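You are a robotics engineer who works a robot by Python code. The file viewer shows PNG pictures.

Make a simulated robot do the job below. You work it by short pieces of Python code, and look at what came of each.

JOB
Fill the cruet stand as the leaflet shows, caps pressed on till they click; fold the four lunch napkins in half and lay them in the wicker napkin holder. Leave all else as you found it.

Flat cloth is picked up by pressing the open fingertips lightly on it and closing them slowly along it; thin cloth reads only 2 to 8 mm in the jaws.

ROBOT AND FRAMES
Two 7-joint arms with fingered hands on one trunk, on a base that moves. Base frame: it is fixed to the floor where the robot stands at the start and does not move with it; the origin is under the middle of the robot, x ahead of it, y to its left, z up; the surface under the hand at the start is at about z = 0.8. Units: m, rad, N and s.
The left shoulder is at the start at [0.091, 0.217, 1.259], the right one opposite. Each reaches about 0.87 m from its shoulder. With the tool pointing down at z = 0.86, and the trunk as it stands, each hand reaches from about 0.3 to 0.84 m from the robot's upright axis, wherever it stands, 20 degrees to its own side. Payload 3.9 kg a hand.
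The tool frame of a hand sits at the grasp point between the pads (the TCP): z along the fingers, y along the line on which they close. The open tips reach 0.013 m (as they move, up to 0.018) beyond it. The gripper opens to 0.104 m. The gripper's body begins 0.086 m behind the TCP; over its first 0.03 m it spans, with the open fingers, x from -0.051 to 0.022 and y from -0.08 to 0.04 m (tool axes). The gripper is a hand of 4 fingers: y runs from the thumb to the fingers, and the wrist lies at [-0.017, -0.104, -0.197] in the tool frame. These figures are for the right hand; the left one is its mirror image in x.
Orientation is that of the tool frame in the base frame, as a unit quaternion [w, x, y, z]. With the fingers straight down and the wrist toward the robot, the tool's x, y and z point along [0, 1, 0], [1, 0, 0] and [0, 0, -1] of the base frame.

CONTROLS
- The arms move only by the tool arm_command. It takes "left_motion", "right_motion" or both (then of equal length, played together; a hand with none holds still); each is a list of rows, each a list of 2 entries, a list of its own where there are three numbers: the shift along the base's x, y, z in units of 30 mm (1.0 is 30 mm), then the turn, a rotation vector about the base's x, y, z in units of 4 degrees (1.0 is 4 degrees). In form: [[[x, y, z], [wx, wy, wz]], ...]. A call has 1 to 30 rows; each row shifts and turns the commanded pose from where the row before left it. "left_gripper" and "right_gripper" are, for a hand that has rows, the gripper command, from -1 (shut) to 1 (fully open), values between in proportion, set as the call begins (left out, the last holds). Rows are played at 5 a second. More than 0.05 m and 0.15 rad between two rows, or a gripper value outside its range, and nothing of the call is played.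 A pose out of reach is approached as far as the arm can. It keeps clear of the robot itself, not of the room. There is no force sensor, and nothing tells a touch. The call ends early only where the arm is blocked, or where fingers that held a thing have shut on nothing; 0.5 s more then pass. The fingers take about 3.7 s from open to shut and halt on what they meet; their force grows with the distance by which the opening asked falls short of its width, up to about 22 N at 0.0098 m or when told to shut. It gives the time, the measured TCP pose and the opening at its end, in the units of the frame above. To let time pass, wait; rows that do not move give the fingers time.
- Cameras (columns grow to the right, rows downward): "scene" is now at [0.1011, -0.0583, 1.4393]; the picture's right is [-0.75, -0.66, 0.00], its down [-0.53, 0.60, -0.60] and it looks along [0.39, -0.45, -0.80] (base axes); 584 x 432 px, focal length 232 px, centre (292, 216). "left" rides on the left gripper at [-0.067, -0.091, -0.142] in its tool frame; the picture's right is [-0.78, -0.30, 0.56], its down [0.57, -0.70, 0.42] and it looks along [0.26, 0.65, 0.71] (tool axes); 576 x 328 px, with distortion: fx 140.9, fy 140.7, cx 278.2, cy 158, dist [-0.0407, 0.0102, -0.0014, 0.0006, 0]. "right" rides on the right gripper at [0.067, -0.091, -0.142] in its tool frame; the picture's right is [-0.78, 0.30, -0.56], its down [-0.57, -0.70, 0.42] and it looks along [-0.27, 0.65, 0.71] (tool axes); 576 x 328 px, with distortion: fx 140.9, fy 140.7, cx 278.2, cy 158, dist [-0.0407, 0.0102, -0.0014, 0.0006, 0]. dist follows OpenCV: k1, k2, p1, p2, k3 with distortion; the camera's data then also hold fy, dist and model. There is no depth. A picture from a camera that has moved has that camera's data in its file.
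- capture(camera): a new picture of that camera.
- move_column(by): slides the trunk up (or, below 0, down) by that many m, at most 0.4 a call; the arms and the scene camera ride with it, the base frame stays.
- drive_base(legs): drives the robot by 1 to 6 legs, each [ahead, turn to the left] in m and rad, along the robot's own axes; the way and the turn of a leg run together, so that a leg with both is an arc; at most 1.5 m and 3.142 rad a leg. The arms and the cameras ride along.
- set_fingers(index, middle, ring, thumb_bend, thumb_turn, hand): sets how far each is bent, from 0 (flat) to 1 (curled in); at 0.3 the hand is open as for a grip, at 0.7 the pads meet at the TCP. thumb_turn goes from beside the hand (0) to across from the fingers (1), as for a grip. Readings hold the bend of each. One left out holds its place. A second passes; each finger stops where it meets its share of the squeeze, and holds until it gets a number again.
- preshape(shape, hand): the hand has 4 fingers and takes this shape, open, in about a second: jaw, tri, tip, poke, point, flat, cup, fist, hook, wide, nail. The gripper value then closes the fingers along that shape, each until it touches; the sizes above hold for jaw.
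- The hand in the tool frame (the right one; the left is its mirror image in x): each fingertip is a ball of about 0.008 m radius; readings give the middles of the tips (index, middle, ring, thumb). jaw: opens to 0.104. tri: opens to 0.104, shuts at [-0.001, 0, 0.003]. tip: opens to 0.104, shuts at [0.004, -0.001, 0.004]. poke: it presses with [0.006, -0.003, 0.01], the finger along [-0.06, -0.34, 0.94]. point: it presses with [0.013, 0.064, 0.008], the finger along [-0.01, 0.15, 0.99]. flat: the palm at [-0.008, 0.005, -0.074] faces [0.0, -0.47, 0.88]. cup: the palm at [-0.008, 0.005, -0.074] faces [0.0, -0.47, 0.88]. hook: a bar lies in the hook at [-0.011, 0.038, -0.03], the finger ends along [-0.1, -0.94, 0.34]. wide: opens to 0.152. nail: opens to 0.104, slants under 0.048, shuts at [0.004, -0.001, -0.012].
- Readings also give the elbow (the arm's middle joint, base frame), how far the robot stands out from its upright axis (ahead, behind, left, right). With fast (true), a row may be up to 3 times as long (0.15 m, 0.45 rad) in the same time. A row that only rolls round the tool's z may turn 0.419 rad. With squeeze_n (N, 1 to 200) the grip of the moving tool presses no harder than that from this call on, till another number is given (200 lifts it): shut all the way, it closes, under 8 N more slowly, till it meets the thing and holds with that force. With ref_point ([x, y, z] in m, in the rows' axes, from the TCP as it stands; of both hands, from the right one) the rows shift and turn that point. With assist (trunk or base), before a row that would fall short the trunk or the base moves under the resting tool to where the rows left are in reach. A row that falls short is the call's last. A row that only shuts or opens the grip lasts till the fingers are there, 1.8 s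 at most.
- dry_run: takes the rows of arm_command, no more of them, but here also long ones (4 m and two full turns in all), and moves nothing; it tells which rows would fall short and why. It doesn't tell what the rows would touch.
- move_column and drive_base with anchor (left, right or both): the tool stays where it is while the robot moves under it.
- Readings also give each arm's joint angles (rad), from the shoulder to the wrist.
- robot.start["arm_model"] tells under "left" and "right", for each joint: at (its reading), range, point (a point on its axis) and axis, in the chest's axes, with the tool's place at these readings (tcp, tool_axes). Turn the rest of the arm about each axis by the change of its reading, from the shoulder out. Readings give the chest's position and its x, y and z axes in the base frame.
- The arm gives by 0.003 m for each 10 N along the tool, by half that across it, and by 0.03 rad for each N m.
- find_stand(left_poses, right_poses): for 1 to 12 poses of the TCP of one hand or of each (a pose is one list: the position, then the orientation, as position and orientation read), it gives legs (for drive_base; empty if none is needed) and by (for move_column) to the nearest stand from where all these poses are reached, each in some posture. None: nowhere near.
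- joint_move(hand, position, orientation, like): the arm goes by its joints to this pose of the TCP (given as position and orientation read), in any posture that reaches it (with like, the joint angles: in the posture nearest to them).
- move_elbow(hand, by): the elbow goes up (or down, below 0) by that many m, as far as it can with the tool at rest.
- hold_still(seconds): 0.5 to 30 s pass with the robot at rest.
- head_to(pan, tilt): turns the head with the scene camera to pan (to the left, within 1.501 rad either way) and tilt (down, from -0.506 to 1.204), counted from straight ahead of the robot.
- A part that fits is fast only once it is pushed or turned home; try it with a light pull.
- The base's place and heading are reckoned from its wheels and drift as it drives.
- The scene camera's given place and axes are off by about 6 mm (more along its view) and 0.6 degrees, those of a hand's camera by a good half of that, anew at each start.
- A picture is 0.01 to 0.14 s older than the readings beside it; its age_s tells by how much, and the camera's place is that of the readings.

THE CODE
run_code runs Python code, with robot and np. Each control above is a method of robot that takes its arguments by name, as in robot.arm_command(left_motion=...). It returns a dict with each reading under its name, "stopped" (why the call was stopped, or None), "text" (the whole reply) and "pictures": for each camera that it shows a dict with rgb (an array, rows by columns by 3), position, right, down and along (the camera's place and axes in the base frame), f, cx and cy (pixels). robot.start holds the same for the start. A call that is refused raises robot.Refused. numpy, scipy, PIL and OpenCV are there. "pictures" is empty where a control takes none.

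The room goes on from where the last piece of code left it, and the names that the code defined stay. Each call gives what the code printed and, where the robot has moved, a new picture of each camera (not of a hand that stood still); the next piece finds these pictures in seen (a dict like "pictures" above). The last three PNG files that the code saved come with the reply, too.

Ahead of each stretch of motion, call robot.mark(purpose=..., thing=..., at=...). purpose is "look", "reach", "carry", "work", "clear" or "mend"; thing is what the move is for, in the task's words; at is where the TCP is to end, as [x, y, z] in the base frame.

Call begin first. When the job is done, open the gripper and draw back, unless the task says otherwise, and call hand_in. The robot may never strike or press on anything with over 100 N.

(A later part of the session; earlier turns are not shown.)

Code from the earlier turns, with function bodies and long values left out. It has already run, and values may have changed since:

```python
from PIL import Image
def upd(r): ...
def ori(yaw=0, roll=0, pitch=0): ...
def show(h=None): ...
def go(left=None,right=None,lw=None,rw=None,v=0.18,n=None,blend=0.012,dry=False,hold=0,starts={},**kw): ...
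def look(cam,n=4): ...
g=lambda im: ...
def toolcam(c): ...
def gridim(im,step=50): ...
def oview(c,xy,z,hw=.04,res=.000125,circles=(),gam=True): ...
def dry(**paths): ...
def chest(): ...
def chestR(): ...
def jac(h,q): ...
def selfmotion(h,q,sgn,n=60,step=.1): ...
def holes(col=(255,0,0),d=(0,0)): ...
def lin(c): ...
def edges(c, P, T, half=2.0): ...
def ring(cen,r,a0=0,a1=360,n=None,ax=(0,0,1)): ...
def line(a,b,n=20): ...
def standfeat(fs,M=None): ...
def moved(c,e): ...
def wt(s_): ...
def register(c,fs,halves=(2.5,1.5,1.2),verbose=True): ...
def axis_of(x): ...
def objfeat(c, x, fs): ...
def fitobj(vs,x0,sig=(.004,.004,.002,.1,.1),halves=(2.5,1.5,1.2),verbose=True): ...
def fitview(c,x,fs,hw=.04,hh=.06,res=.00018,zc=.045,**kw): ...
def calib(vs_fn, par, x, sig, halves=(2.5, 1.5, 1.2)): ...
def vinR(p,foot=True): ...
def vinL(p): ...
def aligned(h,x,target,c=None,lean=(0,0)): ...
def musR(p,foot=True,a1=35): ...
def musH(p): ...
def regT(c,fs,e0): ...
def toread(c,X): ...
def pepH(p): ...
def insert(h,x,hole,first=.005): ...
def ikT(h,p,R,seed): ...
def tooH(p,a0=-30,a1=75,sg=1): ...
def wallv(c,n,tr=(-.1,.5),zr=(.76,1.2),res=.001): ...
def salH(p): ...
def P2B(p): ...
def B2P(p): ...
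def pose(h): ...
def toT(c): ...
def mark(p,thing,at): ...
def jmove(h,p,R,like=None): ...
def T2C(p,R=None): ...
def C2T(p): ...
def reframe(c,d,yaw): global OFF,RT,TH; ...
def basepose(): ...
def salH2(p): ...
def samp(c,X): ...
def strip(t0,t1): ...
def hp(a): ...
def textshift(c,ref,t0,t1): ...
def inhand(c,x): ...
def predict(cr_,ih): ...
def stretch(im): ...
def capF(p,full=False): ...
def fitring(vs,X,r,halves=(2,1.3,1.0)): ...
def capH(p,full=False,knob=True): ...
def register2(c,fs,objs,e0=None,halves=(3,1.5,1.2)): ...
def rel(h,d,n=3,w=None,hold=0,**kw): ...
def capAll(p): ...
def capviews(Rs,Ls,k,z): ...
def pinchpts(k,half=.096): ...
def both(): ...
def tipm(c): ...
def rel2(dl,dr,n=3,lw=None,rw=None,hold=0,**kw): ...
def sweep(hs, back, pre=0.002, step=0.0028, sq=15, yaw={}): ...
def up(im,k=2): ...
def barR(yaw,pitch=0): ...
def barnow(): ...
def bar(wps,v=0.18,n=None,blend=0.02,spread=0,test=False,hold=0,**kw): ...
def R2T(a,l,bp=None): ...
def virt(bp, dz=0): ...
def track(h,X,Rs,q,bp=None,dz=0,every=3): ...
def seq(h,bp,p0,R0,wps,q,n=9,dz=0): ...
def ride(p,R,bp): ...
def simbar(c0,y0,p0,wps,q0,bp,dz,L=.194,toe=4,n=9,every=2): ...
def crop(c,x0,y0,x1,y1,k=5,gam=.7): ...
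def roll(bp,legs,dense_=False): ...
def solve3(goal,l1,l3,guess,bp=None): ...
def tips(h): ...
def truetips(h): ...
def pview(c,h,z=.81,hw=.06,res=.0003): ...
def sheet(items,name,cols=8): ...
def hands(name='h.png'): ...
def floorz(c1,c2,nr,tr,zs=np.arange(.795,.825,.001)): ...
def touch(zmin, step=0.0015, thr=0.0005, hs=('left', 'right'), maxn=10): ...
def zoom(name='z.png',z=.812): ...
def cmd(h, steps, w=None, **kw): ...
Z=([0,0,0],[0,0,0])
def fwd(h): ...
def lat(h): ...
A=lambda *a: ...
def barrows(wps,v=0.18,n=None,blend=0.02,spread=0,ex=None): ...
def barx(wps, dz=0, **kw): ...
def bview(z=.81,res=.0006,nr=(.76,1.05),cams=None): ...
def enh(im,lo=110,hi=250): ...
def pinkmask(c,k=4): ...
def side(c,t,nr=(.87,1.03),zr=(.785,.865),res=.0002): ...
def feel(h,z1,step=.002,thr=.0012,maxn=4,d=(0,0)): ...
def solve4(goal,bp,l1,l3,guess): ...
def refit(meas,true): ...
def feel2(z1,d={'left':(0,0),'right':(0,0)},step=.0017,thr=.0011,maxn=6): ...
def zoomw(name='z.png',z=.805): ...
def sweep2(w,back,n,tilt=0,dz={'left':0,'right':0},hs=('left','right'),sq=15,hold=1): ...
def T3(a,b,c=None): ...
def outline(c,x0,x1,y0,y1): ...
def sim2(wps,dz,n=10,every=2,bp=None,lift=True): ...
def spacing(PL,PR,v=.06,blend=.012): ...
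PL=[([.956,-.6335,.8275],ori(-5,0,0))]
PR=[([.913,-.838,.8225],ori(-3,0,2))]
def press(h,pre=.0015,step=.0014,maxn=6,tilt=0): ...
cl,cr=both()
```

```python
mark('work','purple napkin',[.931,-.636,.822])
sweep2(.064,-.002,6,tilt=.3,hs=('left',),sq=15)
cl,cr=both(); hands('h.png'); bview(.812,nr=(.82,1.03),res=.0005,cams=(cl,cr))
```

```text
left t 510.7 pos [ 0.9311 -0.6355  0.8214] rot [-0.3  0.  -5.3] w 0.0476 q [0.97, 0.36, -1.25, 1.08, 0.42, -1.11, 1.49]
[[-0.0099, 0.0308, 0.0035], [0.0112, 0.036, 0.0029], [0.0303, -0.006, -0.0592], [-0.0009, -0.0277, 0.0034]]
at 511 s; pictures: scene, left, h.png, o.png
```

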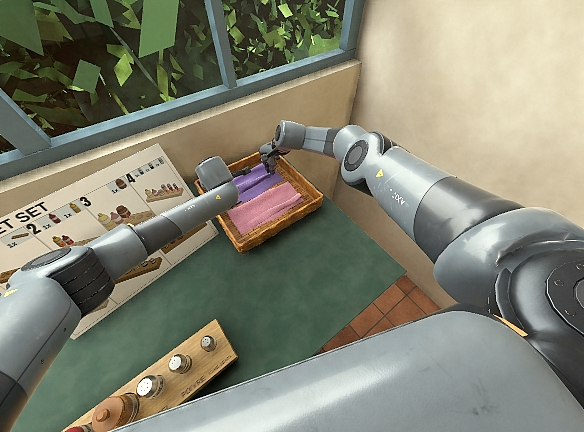

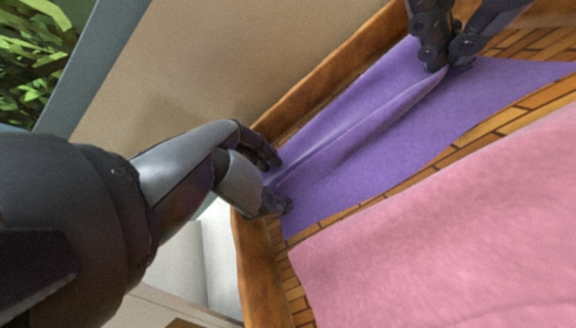

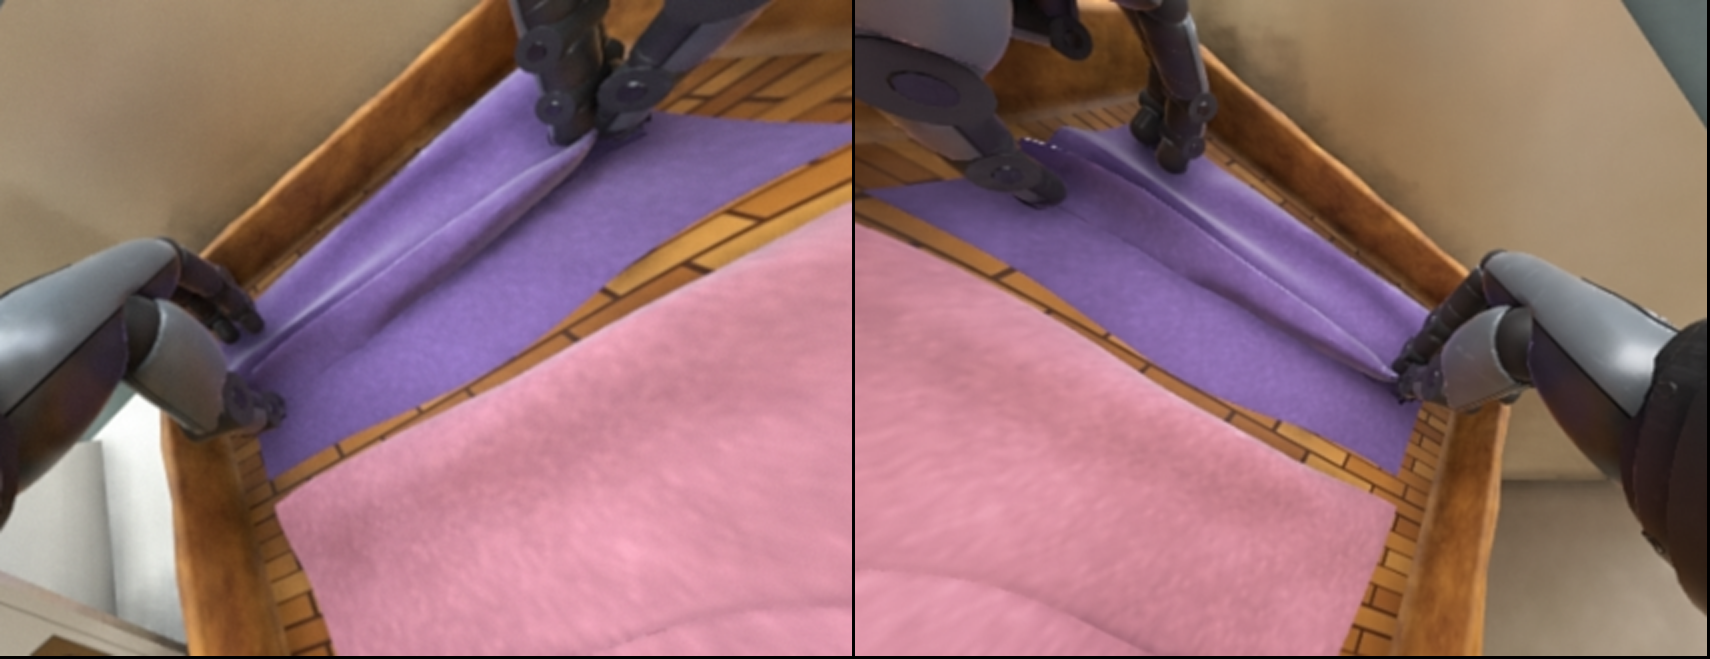

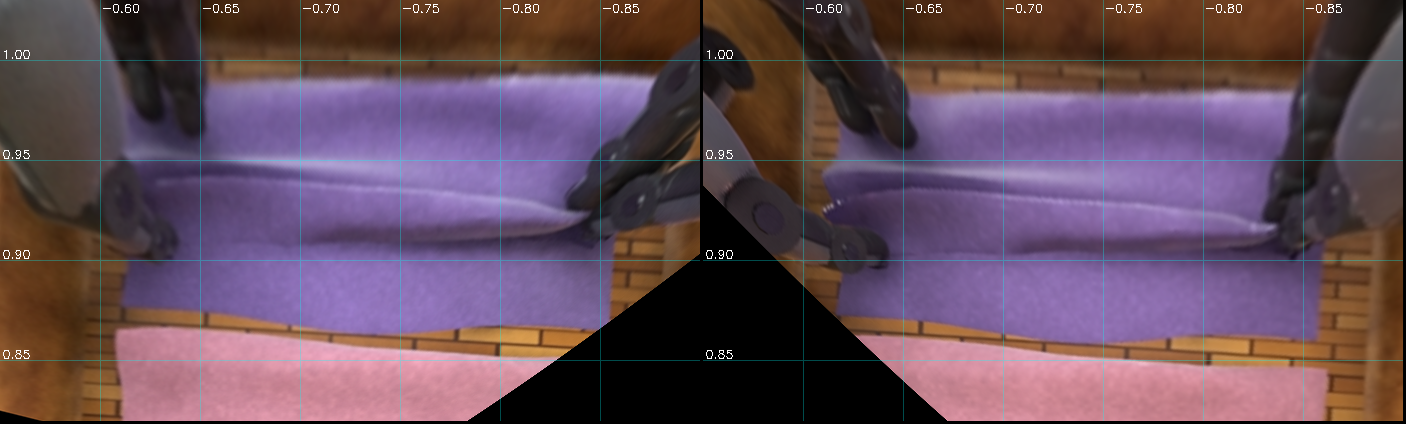

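```python
mark('work','purple napkin',[.927,-.838,.825])
a={}
a.update(cmd('left',[([0,0,.006],[0,0,0]),([0,0,.008],[0,0,0]),Z,Z,Z,Z]))
a.update(cmd('right',[(fwd('right')*.0028+[0,0,.0006],lat('right')*-.45)]*5+[Z],.03))
upd(robot.arm_command(**a)); show(); print(tips('right'))
cl,cr=both(); hands('h.png'); bview(.812,nr=(.82,1.03),res=.0005,cams=(cl,cr))
sheet([crop(cl,390,20,540,130,k=6),crop(cr,230,140,310,230,k=7)],'z2.png',2)
```

```text
left t 512.3 pos [ 0.931  -0.6357  0.8335] rot [-0.2  0.3 -5.3] w 0.0616 q [0.98, 0.37, -1.24, 1.12, 0.44, -1.14, 1.47]
right t 512.3 pos [ 0.9272 -0.8382  0.8256] rot [ 0.1 -0.2 -3.3] w 0.0296 q [1.25, 0.29, -2.47, 0.21, 0.06, 0.48, 2.46]
[[ 0.9510604  -0.82994276  0.82171152]
 [ 0.94987029 -0.8508072   0.82096392]
 [ 0.91830009 -0.86816835  0.88010352]
 [ 0.90409728 -0.83667444  0.82221126]]
at 512 s; pictures: scene, right, left, h.png, o.png, z2.png
```

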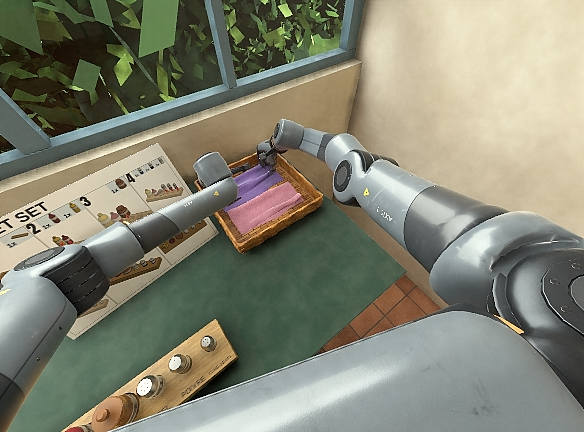

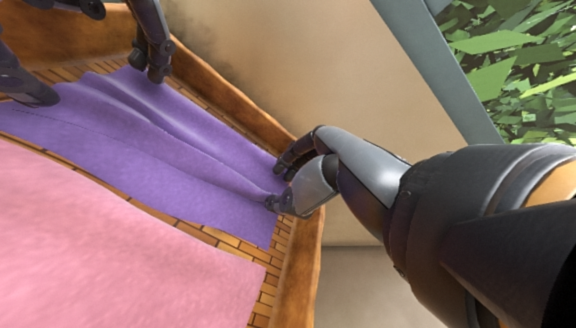

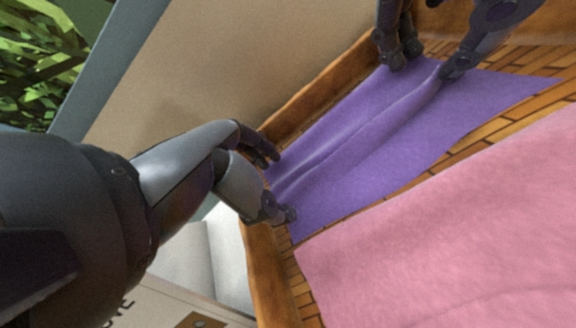

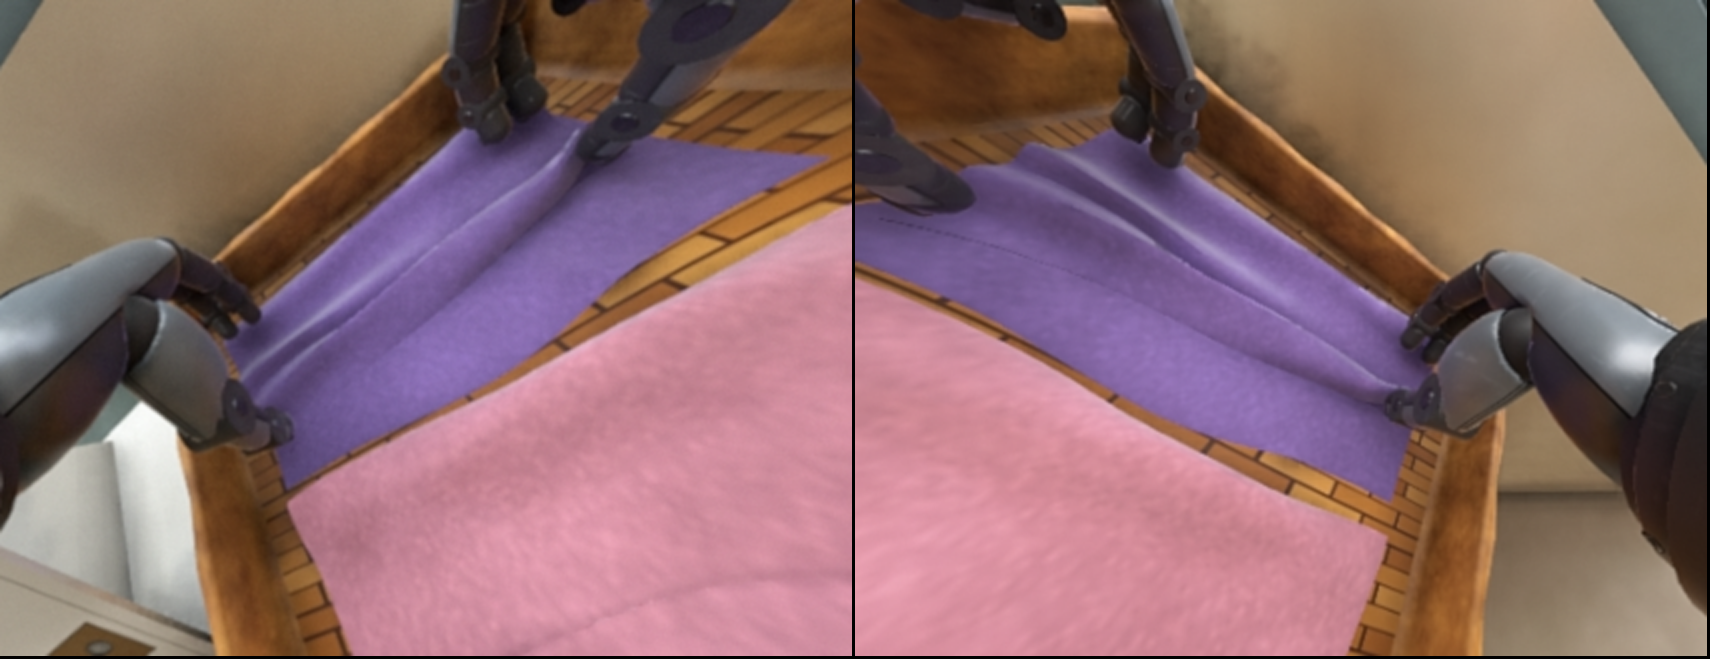

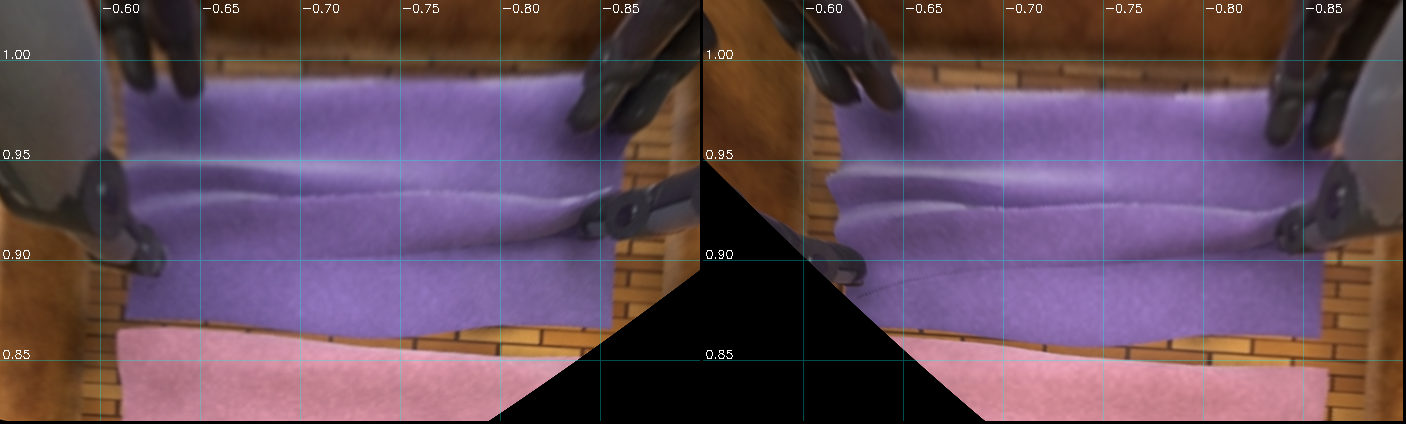

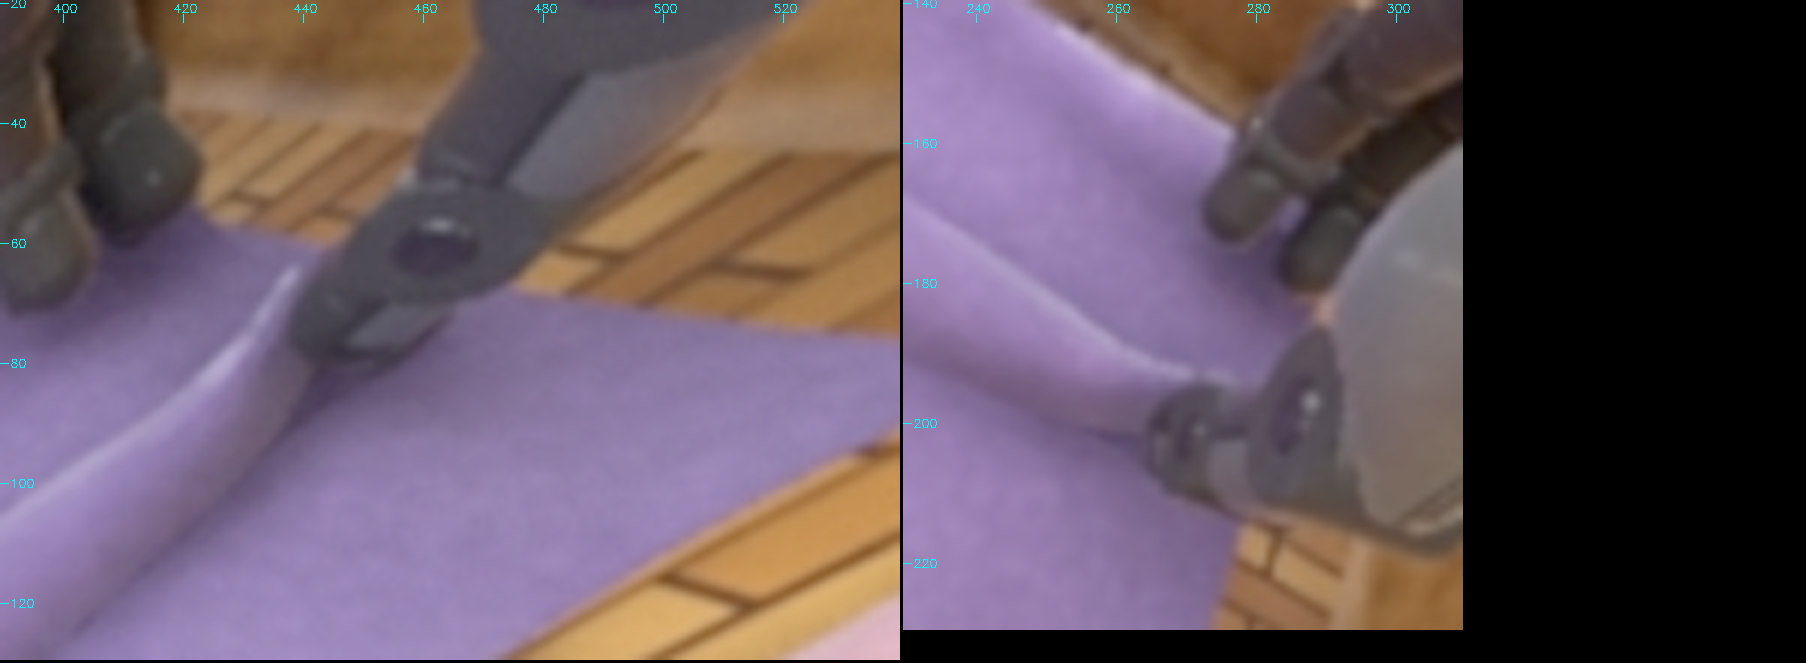

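```python
mark('mend','purple napkin',[.884,-.838,.825])
sweep2(0,.011,5,dz={'right':-.001},hs=('right',),sq=15,hold=2)
go(right=[([.912,-.838,.834],ori(-3,0,0)),([.876,-.838,.836],ori(-3,0,4)),([.883,-.838,.825],ori(-3,0,4))],v=.04,blend=.003,hold=1)
cl,cr=both(); hands('h.png'); bview(.812,nr=(.82,1.03),res=.0005,cams=(cl,cr))
```

```text
right t 514.2 pos [ 0.9167 -0.8378  0.8248] rot [ 0.1 -0.3 -3.3] w 0.0 q [1.31, 0.42, -2.24, 0.46, -0.25, 0.38, 2.54]
[[0.0071, 0.0028, 0.0039], [-0.0108, 0.0007, 0.0025], [-0.0303, -0.0074, -0.0573], [-0.0011, -0.0043, 0.0033]]
right t 517.0 pos [ 0.8827 -0.8386  0.8252] rot [-0.   4.  -2.9] w 0.0 q [1.41, 0.53, -2.31, 0.71, -0.33, 0.34, 2.65]
at 518 s; pictures: scene, right, h.png, o.png
```

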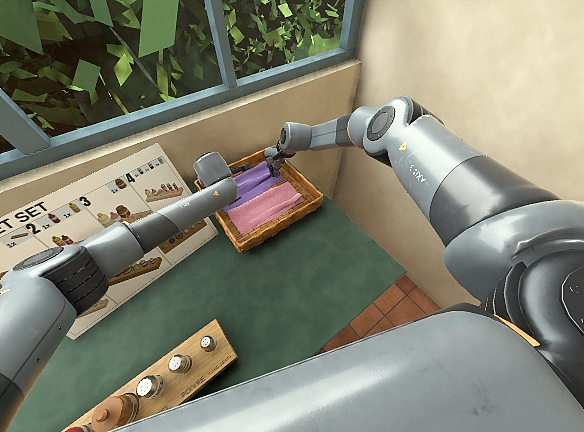

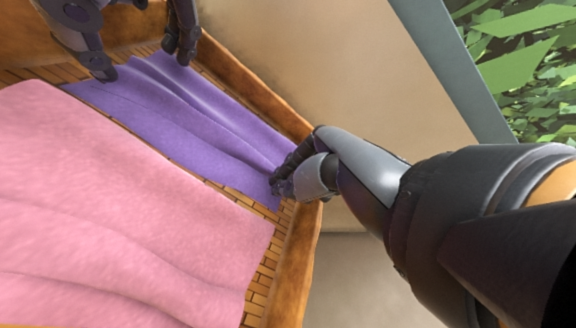

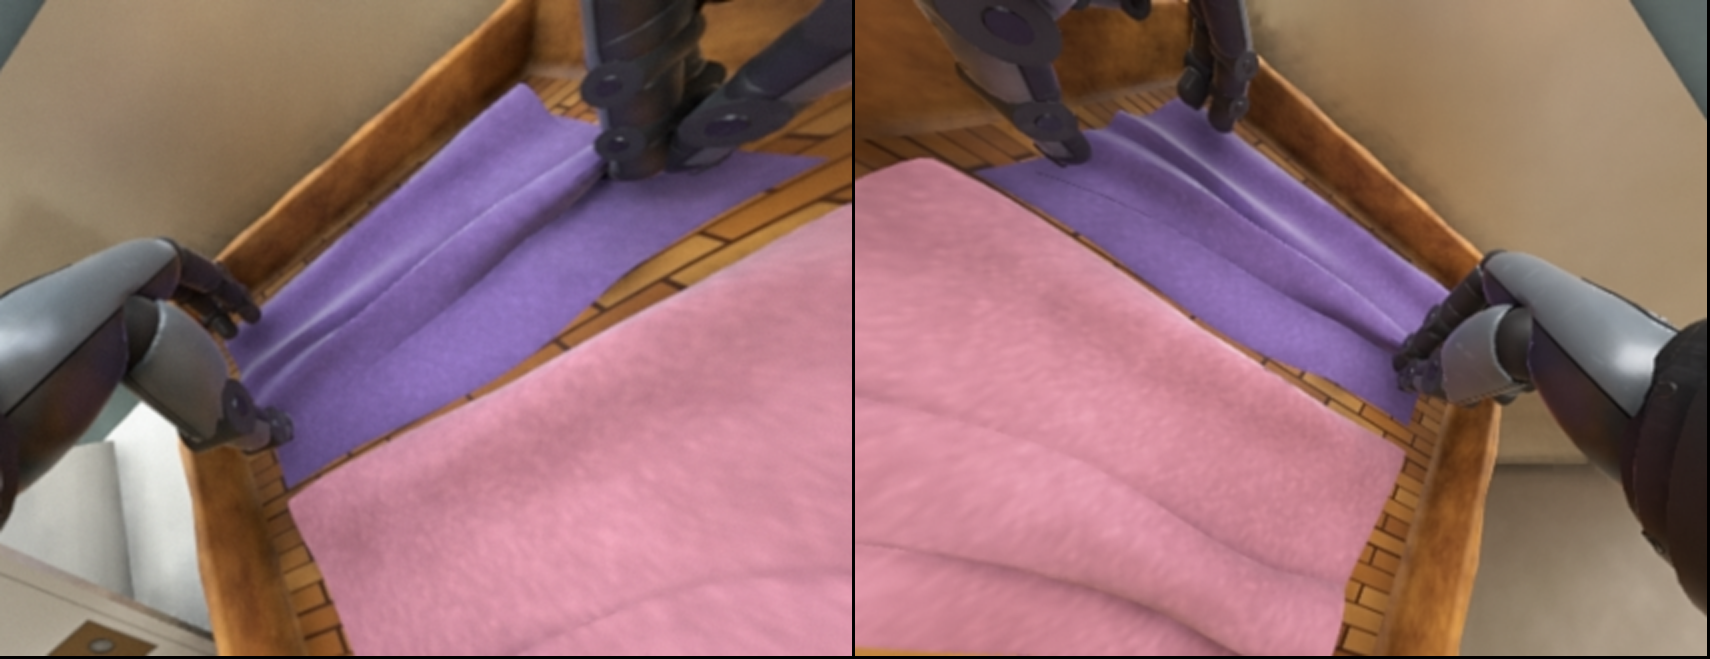

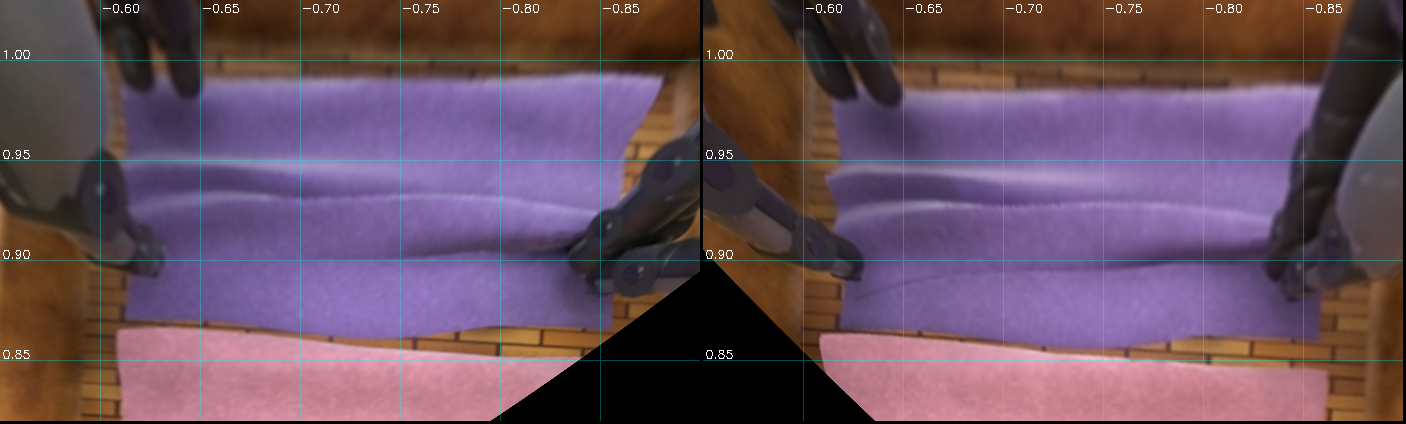

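```python
mark('mend','purple napkin',[.915,-.836,.819])
go(right=[([.887,-.838,.842],ori(-3,0,2)),([.914,-.836,.842],ori(-3,0,-.6))],rw=.036,n=6,blend=.004,hold=1)
cl,cr=both(); hands('h.png'); bview(.812,nr=(.82,1.03),res=.0005,cams=(cl,cr))
sheet([crop(cl,390,30,540,140,k=6),crop(cr,200,140,310,250,k=6)],'z2.png',2)
```

```text
right t 519.5 pos [ 0.9142 -0.8354  0.8415] rot [-0.1 -0.5 -2.9] w 0.034 q [1.38, 0.48, -2.25, 0.6, -0.3, 0.33, 2.59]
at 519 s; pictures: scene, right, h.png, o.png, z2.png
```

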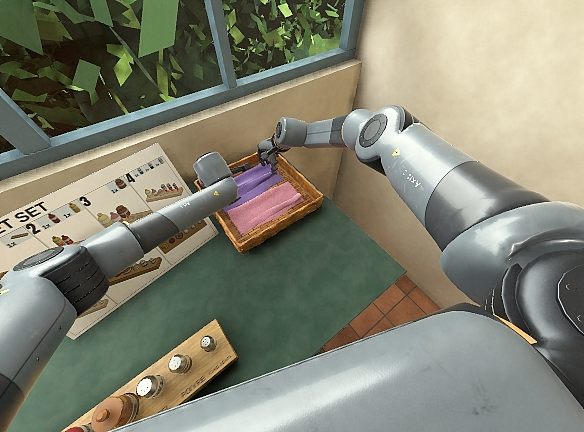

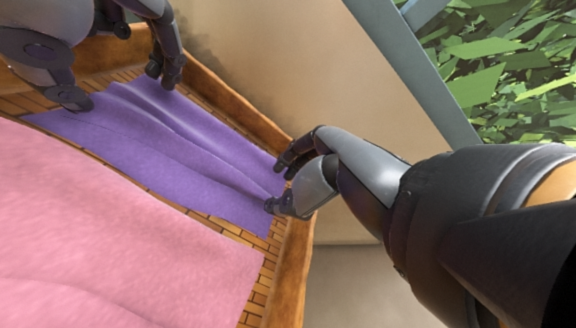

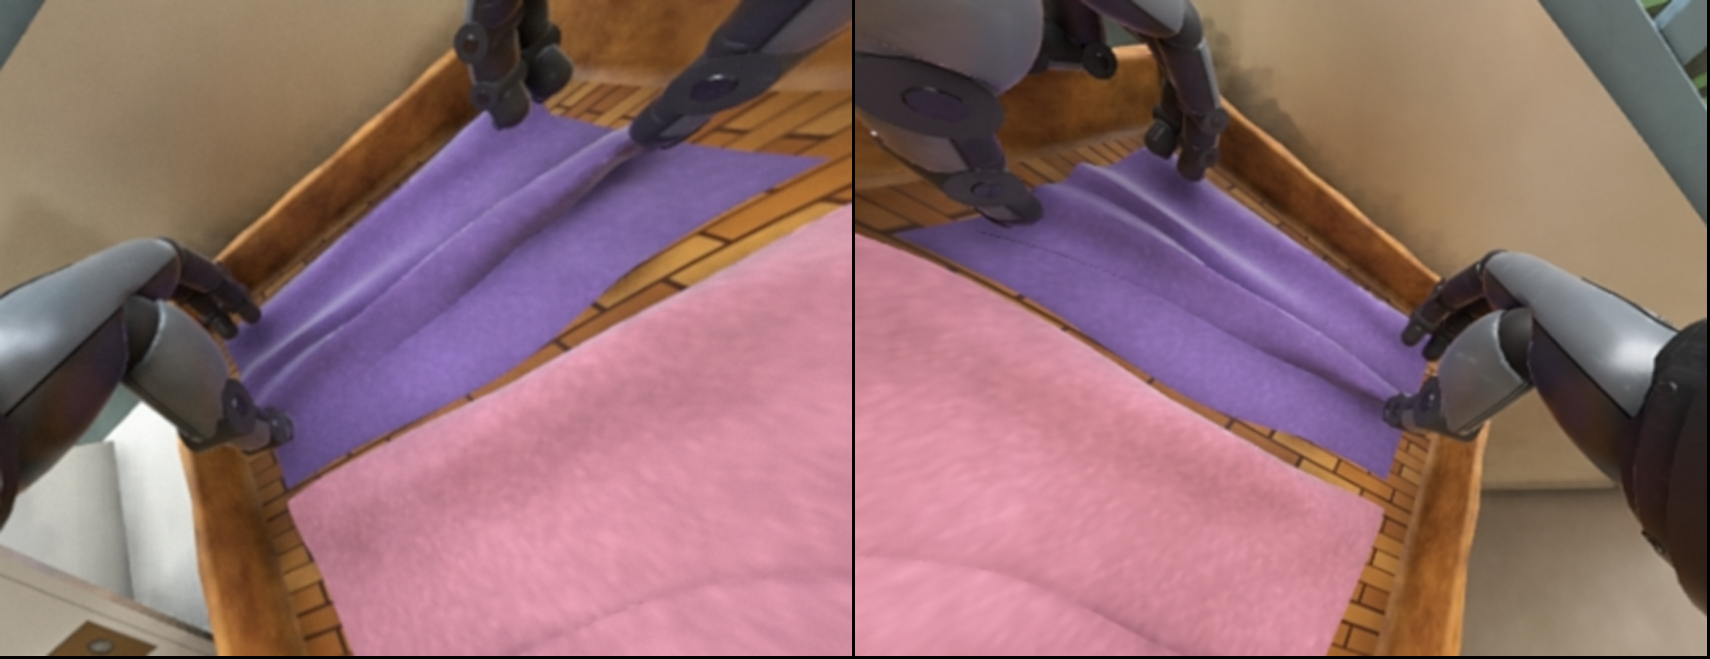

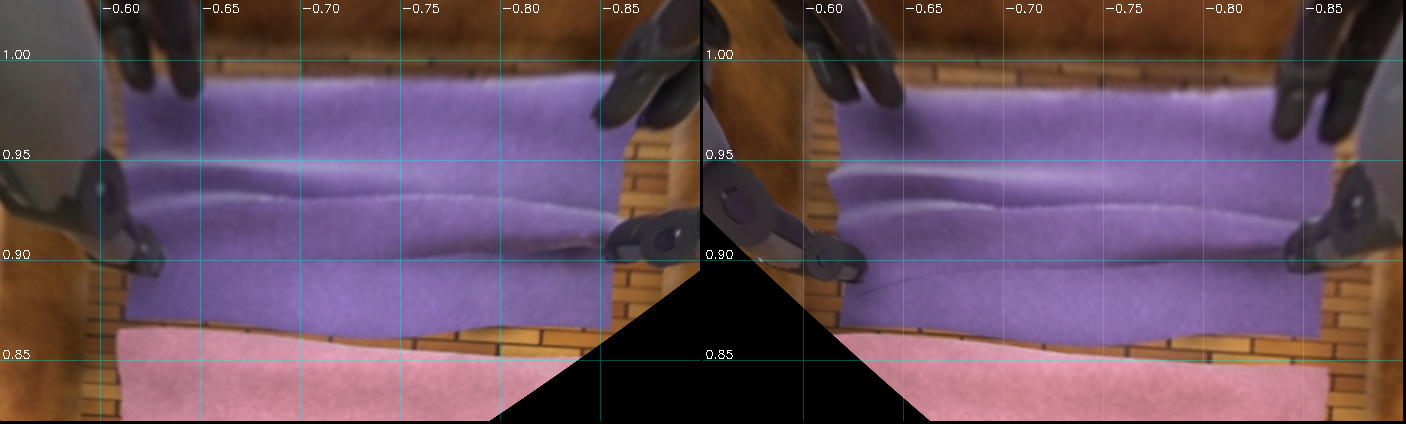

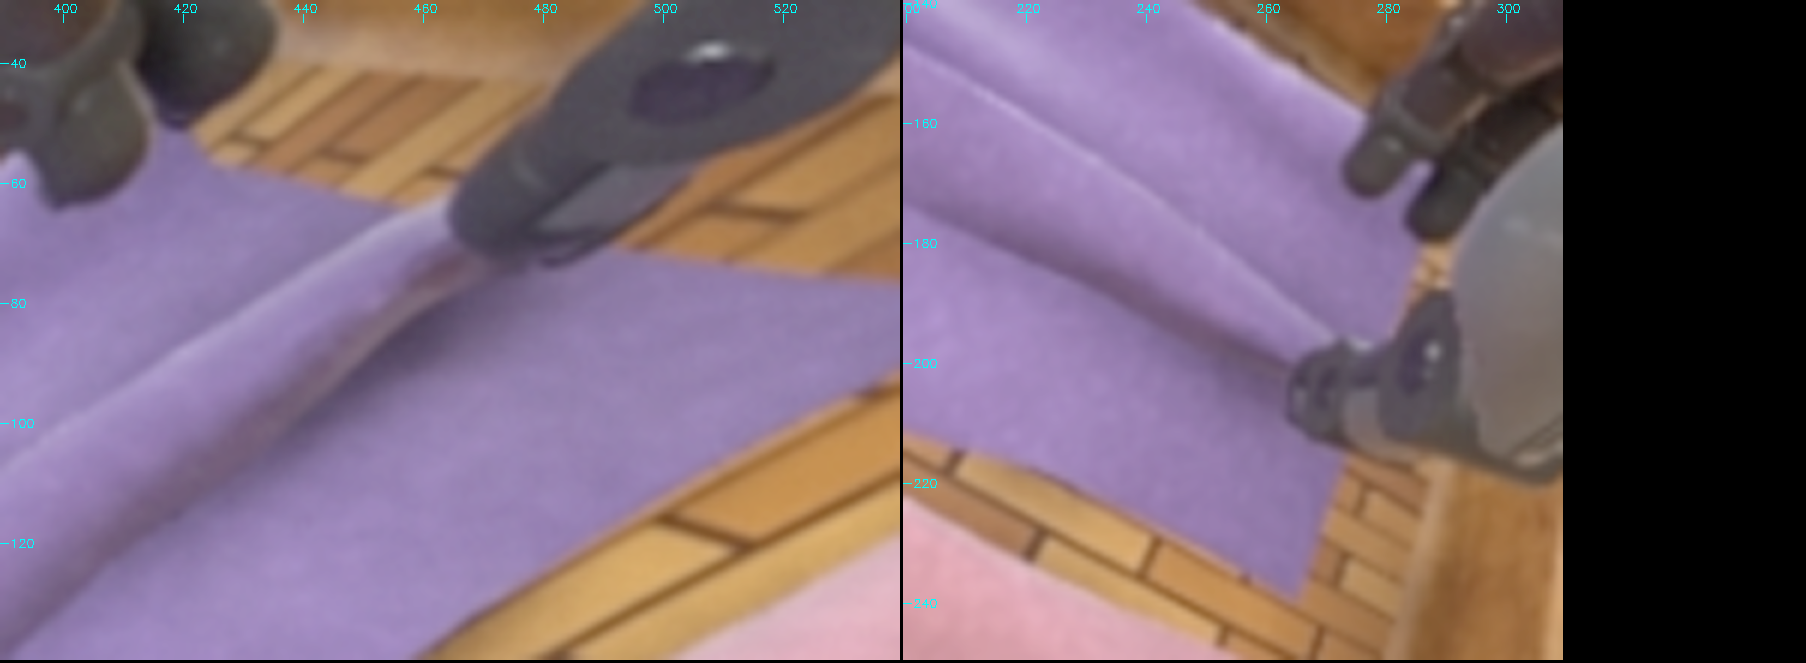

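```python
rel('right',[-.002,0,.8215-pose('right')[0][2]],n=3,hold=1)
pre=press('right',.0005,step=.0014,maxn=4); print(tips('right'))
sweep2(0,.008,5,dz={'right':pre+.0005},hs=('right',),sq=15,hold=2)
rel('right',[-.004,0,.012],n=3,hold=1); show('right')
cl,cr=both(); hands('h.png'); bview(.812,nr=(.82,1.03),res=.0005,cams=(cl,cr))
```

```text
right 0.8203 held -0.0002
right 0.8184 held -0.0007
right 0.817 held -0.0007
right 0.8164 held 0.0001
[[ 0.93842193 -0.82779848  0.81276527]
 [ 0.93651951 -0.84792837  0.81234271]
 [ 0.90234547 -0.86498408  0.87040111]
 [ 0.88403691 -0.83389404  0.81382076]]
right t 524.6 pos [ 0.9042 -0.8349  0.8171] rot [-0.1 -0.6 -2.9] w 0.0 q [1.33, 0.48, -2.23, 0.6, -0.29, 0.3, 2.55]
[[0.0074, 0.0057, 0.005], [-0.0111, 0.0054, 0.0047], [-0.0299, -0.0064, -0.0568], [-0.0009, -0.0065, 0.0052]]
right t 525.9 pos [ 0.8996 -0.8353  0.8287] rot [-0.1 -0.6 -2.9] w 0.0 q [1.38, 0.53, -2.25, 0.7, -0.32, 0.27, 2.59]
at 526 s; pictures: scene, right, h.png, o.png
```

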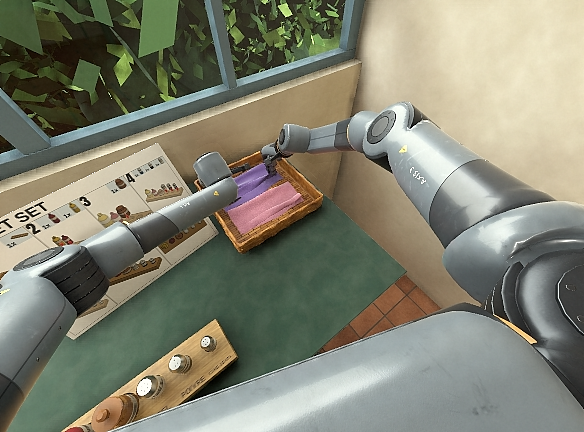

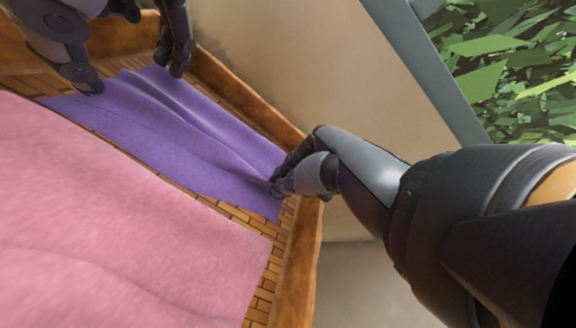

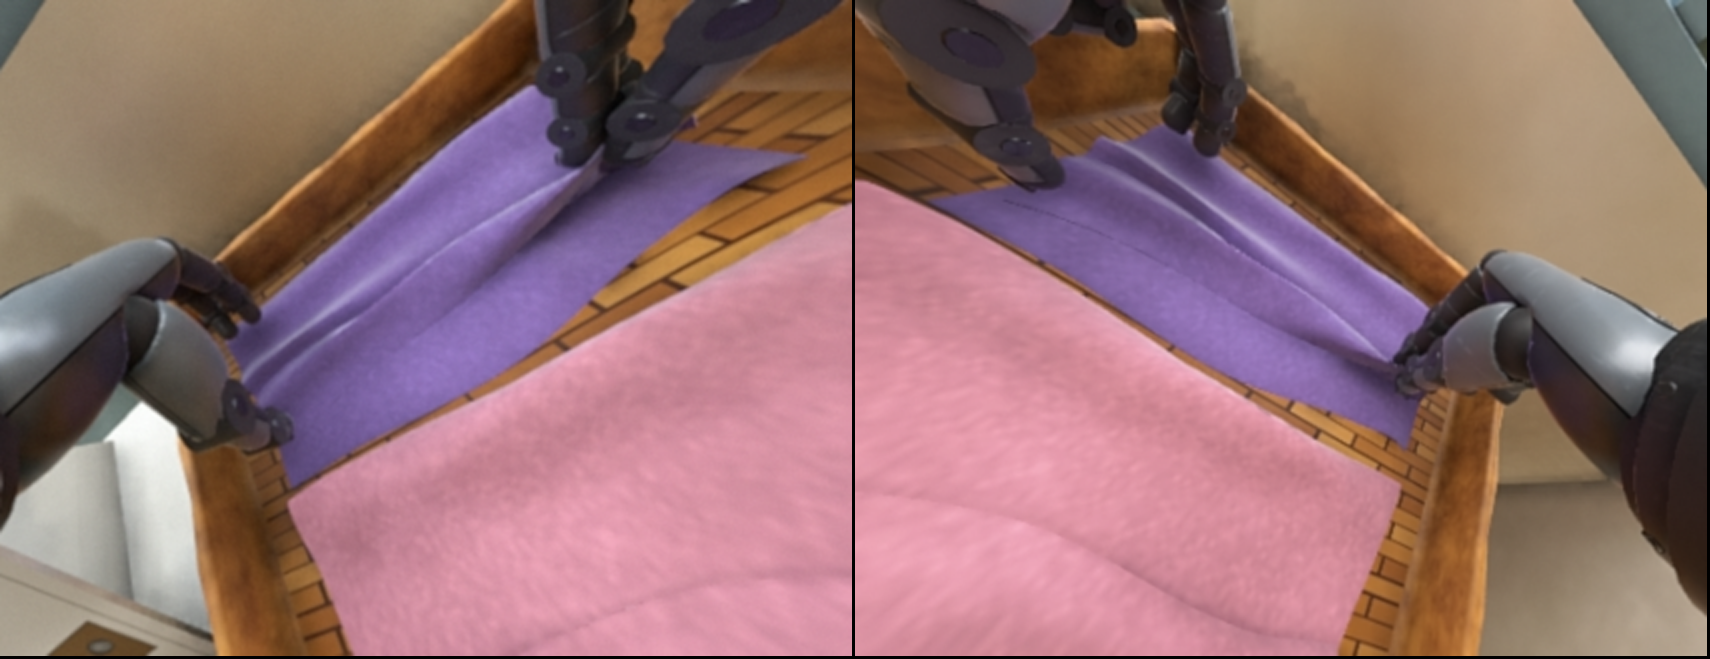

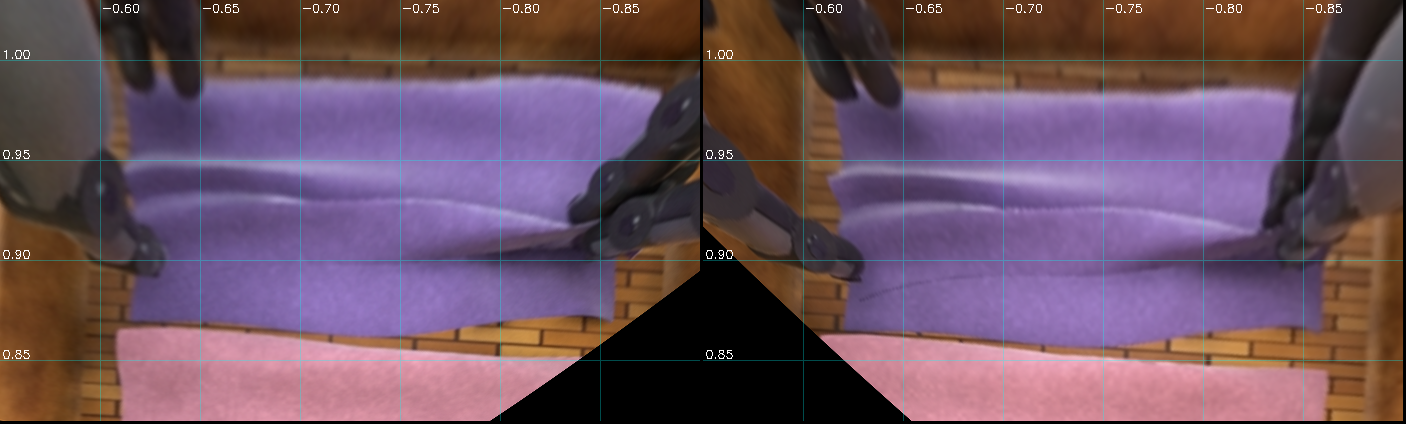

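```python
mark('work','purple napkin',[.872,-.836,.823])
go(right=[([.868,-.836,.831],ori(-3,0,3)),([.872,-.836,.823],ori(-3,0,3))],v=.035,blend=.003,hold=1)
cl,cr=both(); hands('h.png'); bview(.812,nr=(.82,1.03),res=.0005,cams=(cl,cr))
```

```text
right t 528.0 pos [ 0.8724 -0.8358  0.8226] rot [ 0.3  2.9 -2.9] w 0.0 q [1.43, 0.58, -2.31, 0.82, -0.34, 0.26, 2.65]
at 528 s; pictures: scene, right, h.png, o.png
```

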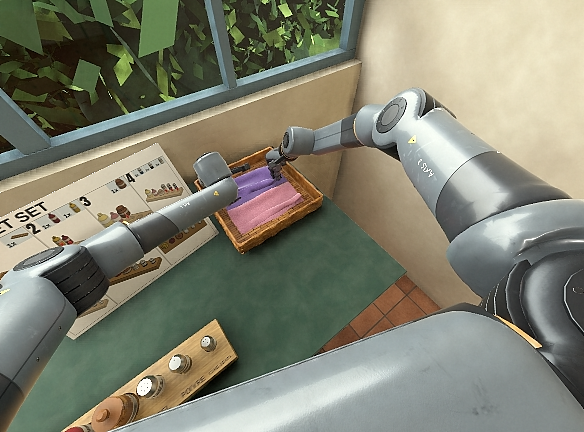

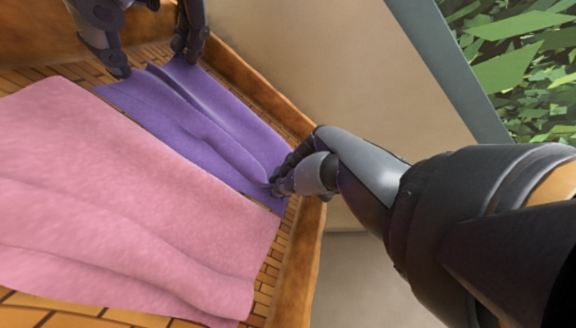

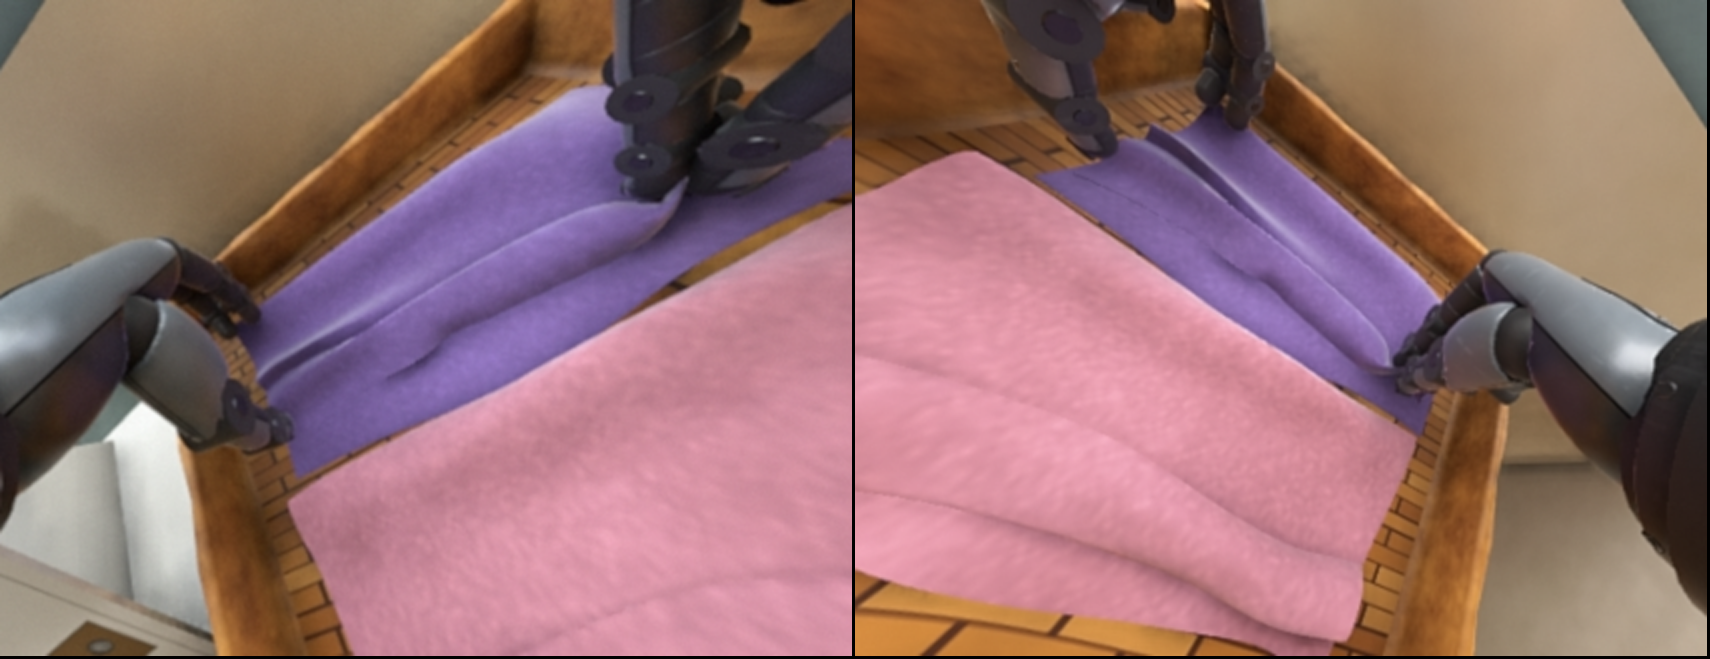

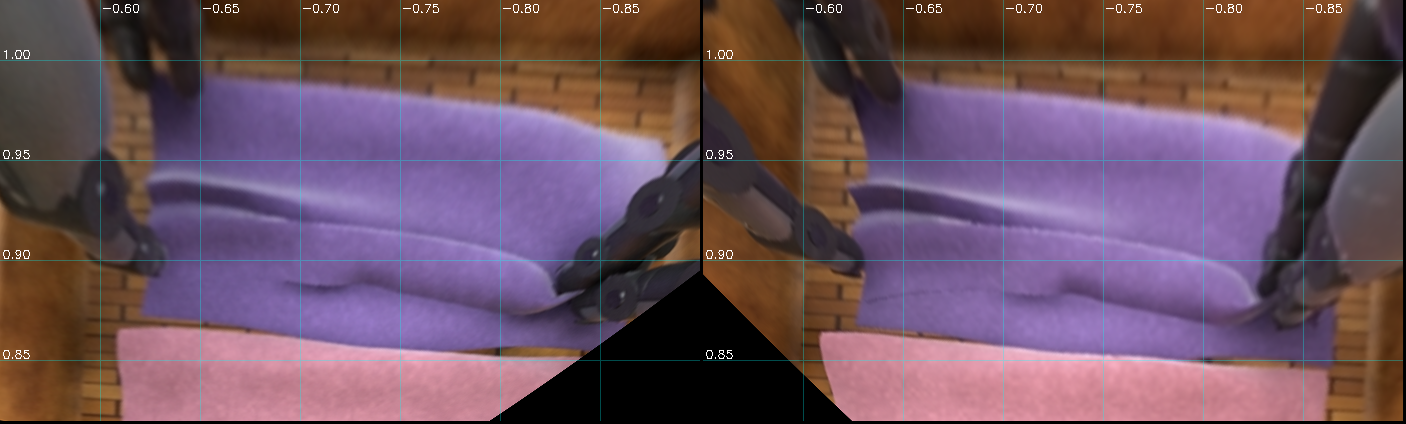

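```python
mark('clear','purple napkin',[.89,-.735,.90])
upd(robot.arm_command(**cmd('right',[(fwd('right')*.003+[0,0,.0002],lat('right')*-.6)]*5,.026)))
go(left=[([.925,-.636,.87],ori(-5,0,0)),([.90,-.632,.905],ori(-5,0,-4))],right=[([.887,-.837,.86],ori(-3,0,0)),([.88,-.837,.905],ori(-3,0,-4))],v=.10,hold=1)
cl,cr=both(); cs=look('scene',3); hands('h.png'); bview(.812,nr=(.72,1.03),res=.0006)
Image.fromarray(crop(cs,205,150,305,235,k=9)).save('s.png')
```

```text
left t 531.1 pos [ 0.9002 -0.6319  0.9051] rot [-0.4 -4.2 -4.7] w 0.0616 q [0.97, 0.5, -1.2, 1.46, 0.36, -1.37, 1.55]
right t 531.1 pos [ 0.8801 -0.837   0.9058] rot [-0.  -3.7 -3.2] w 0.024 q [1.63, 0.74, -2.34, 1.1, -0.39, 0.14, 2.71]
at 531 s; pictures: scene, right, left, h.png, o.png, s.png
```

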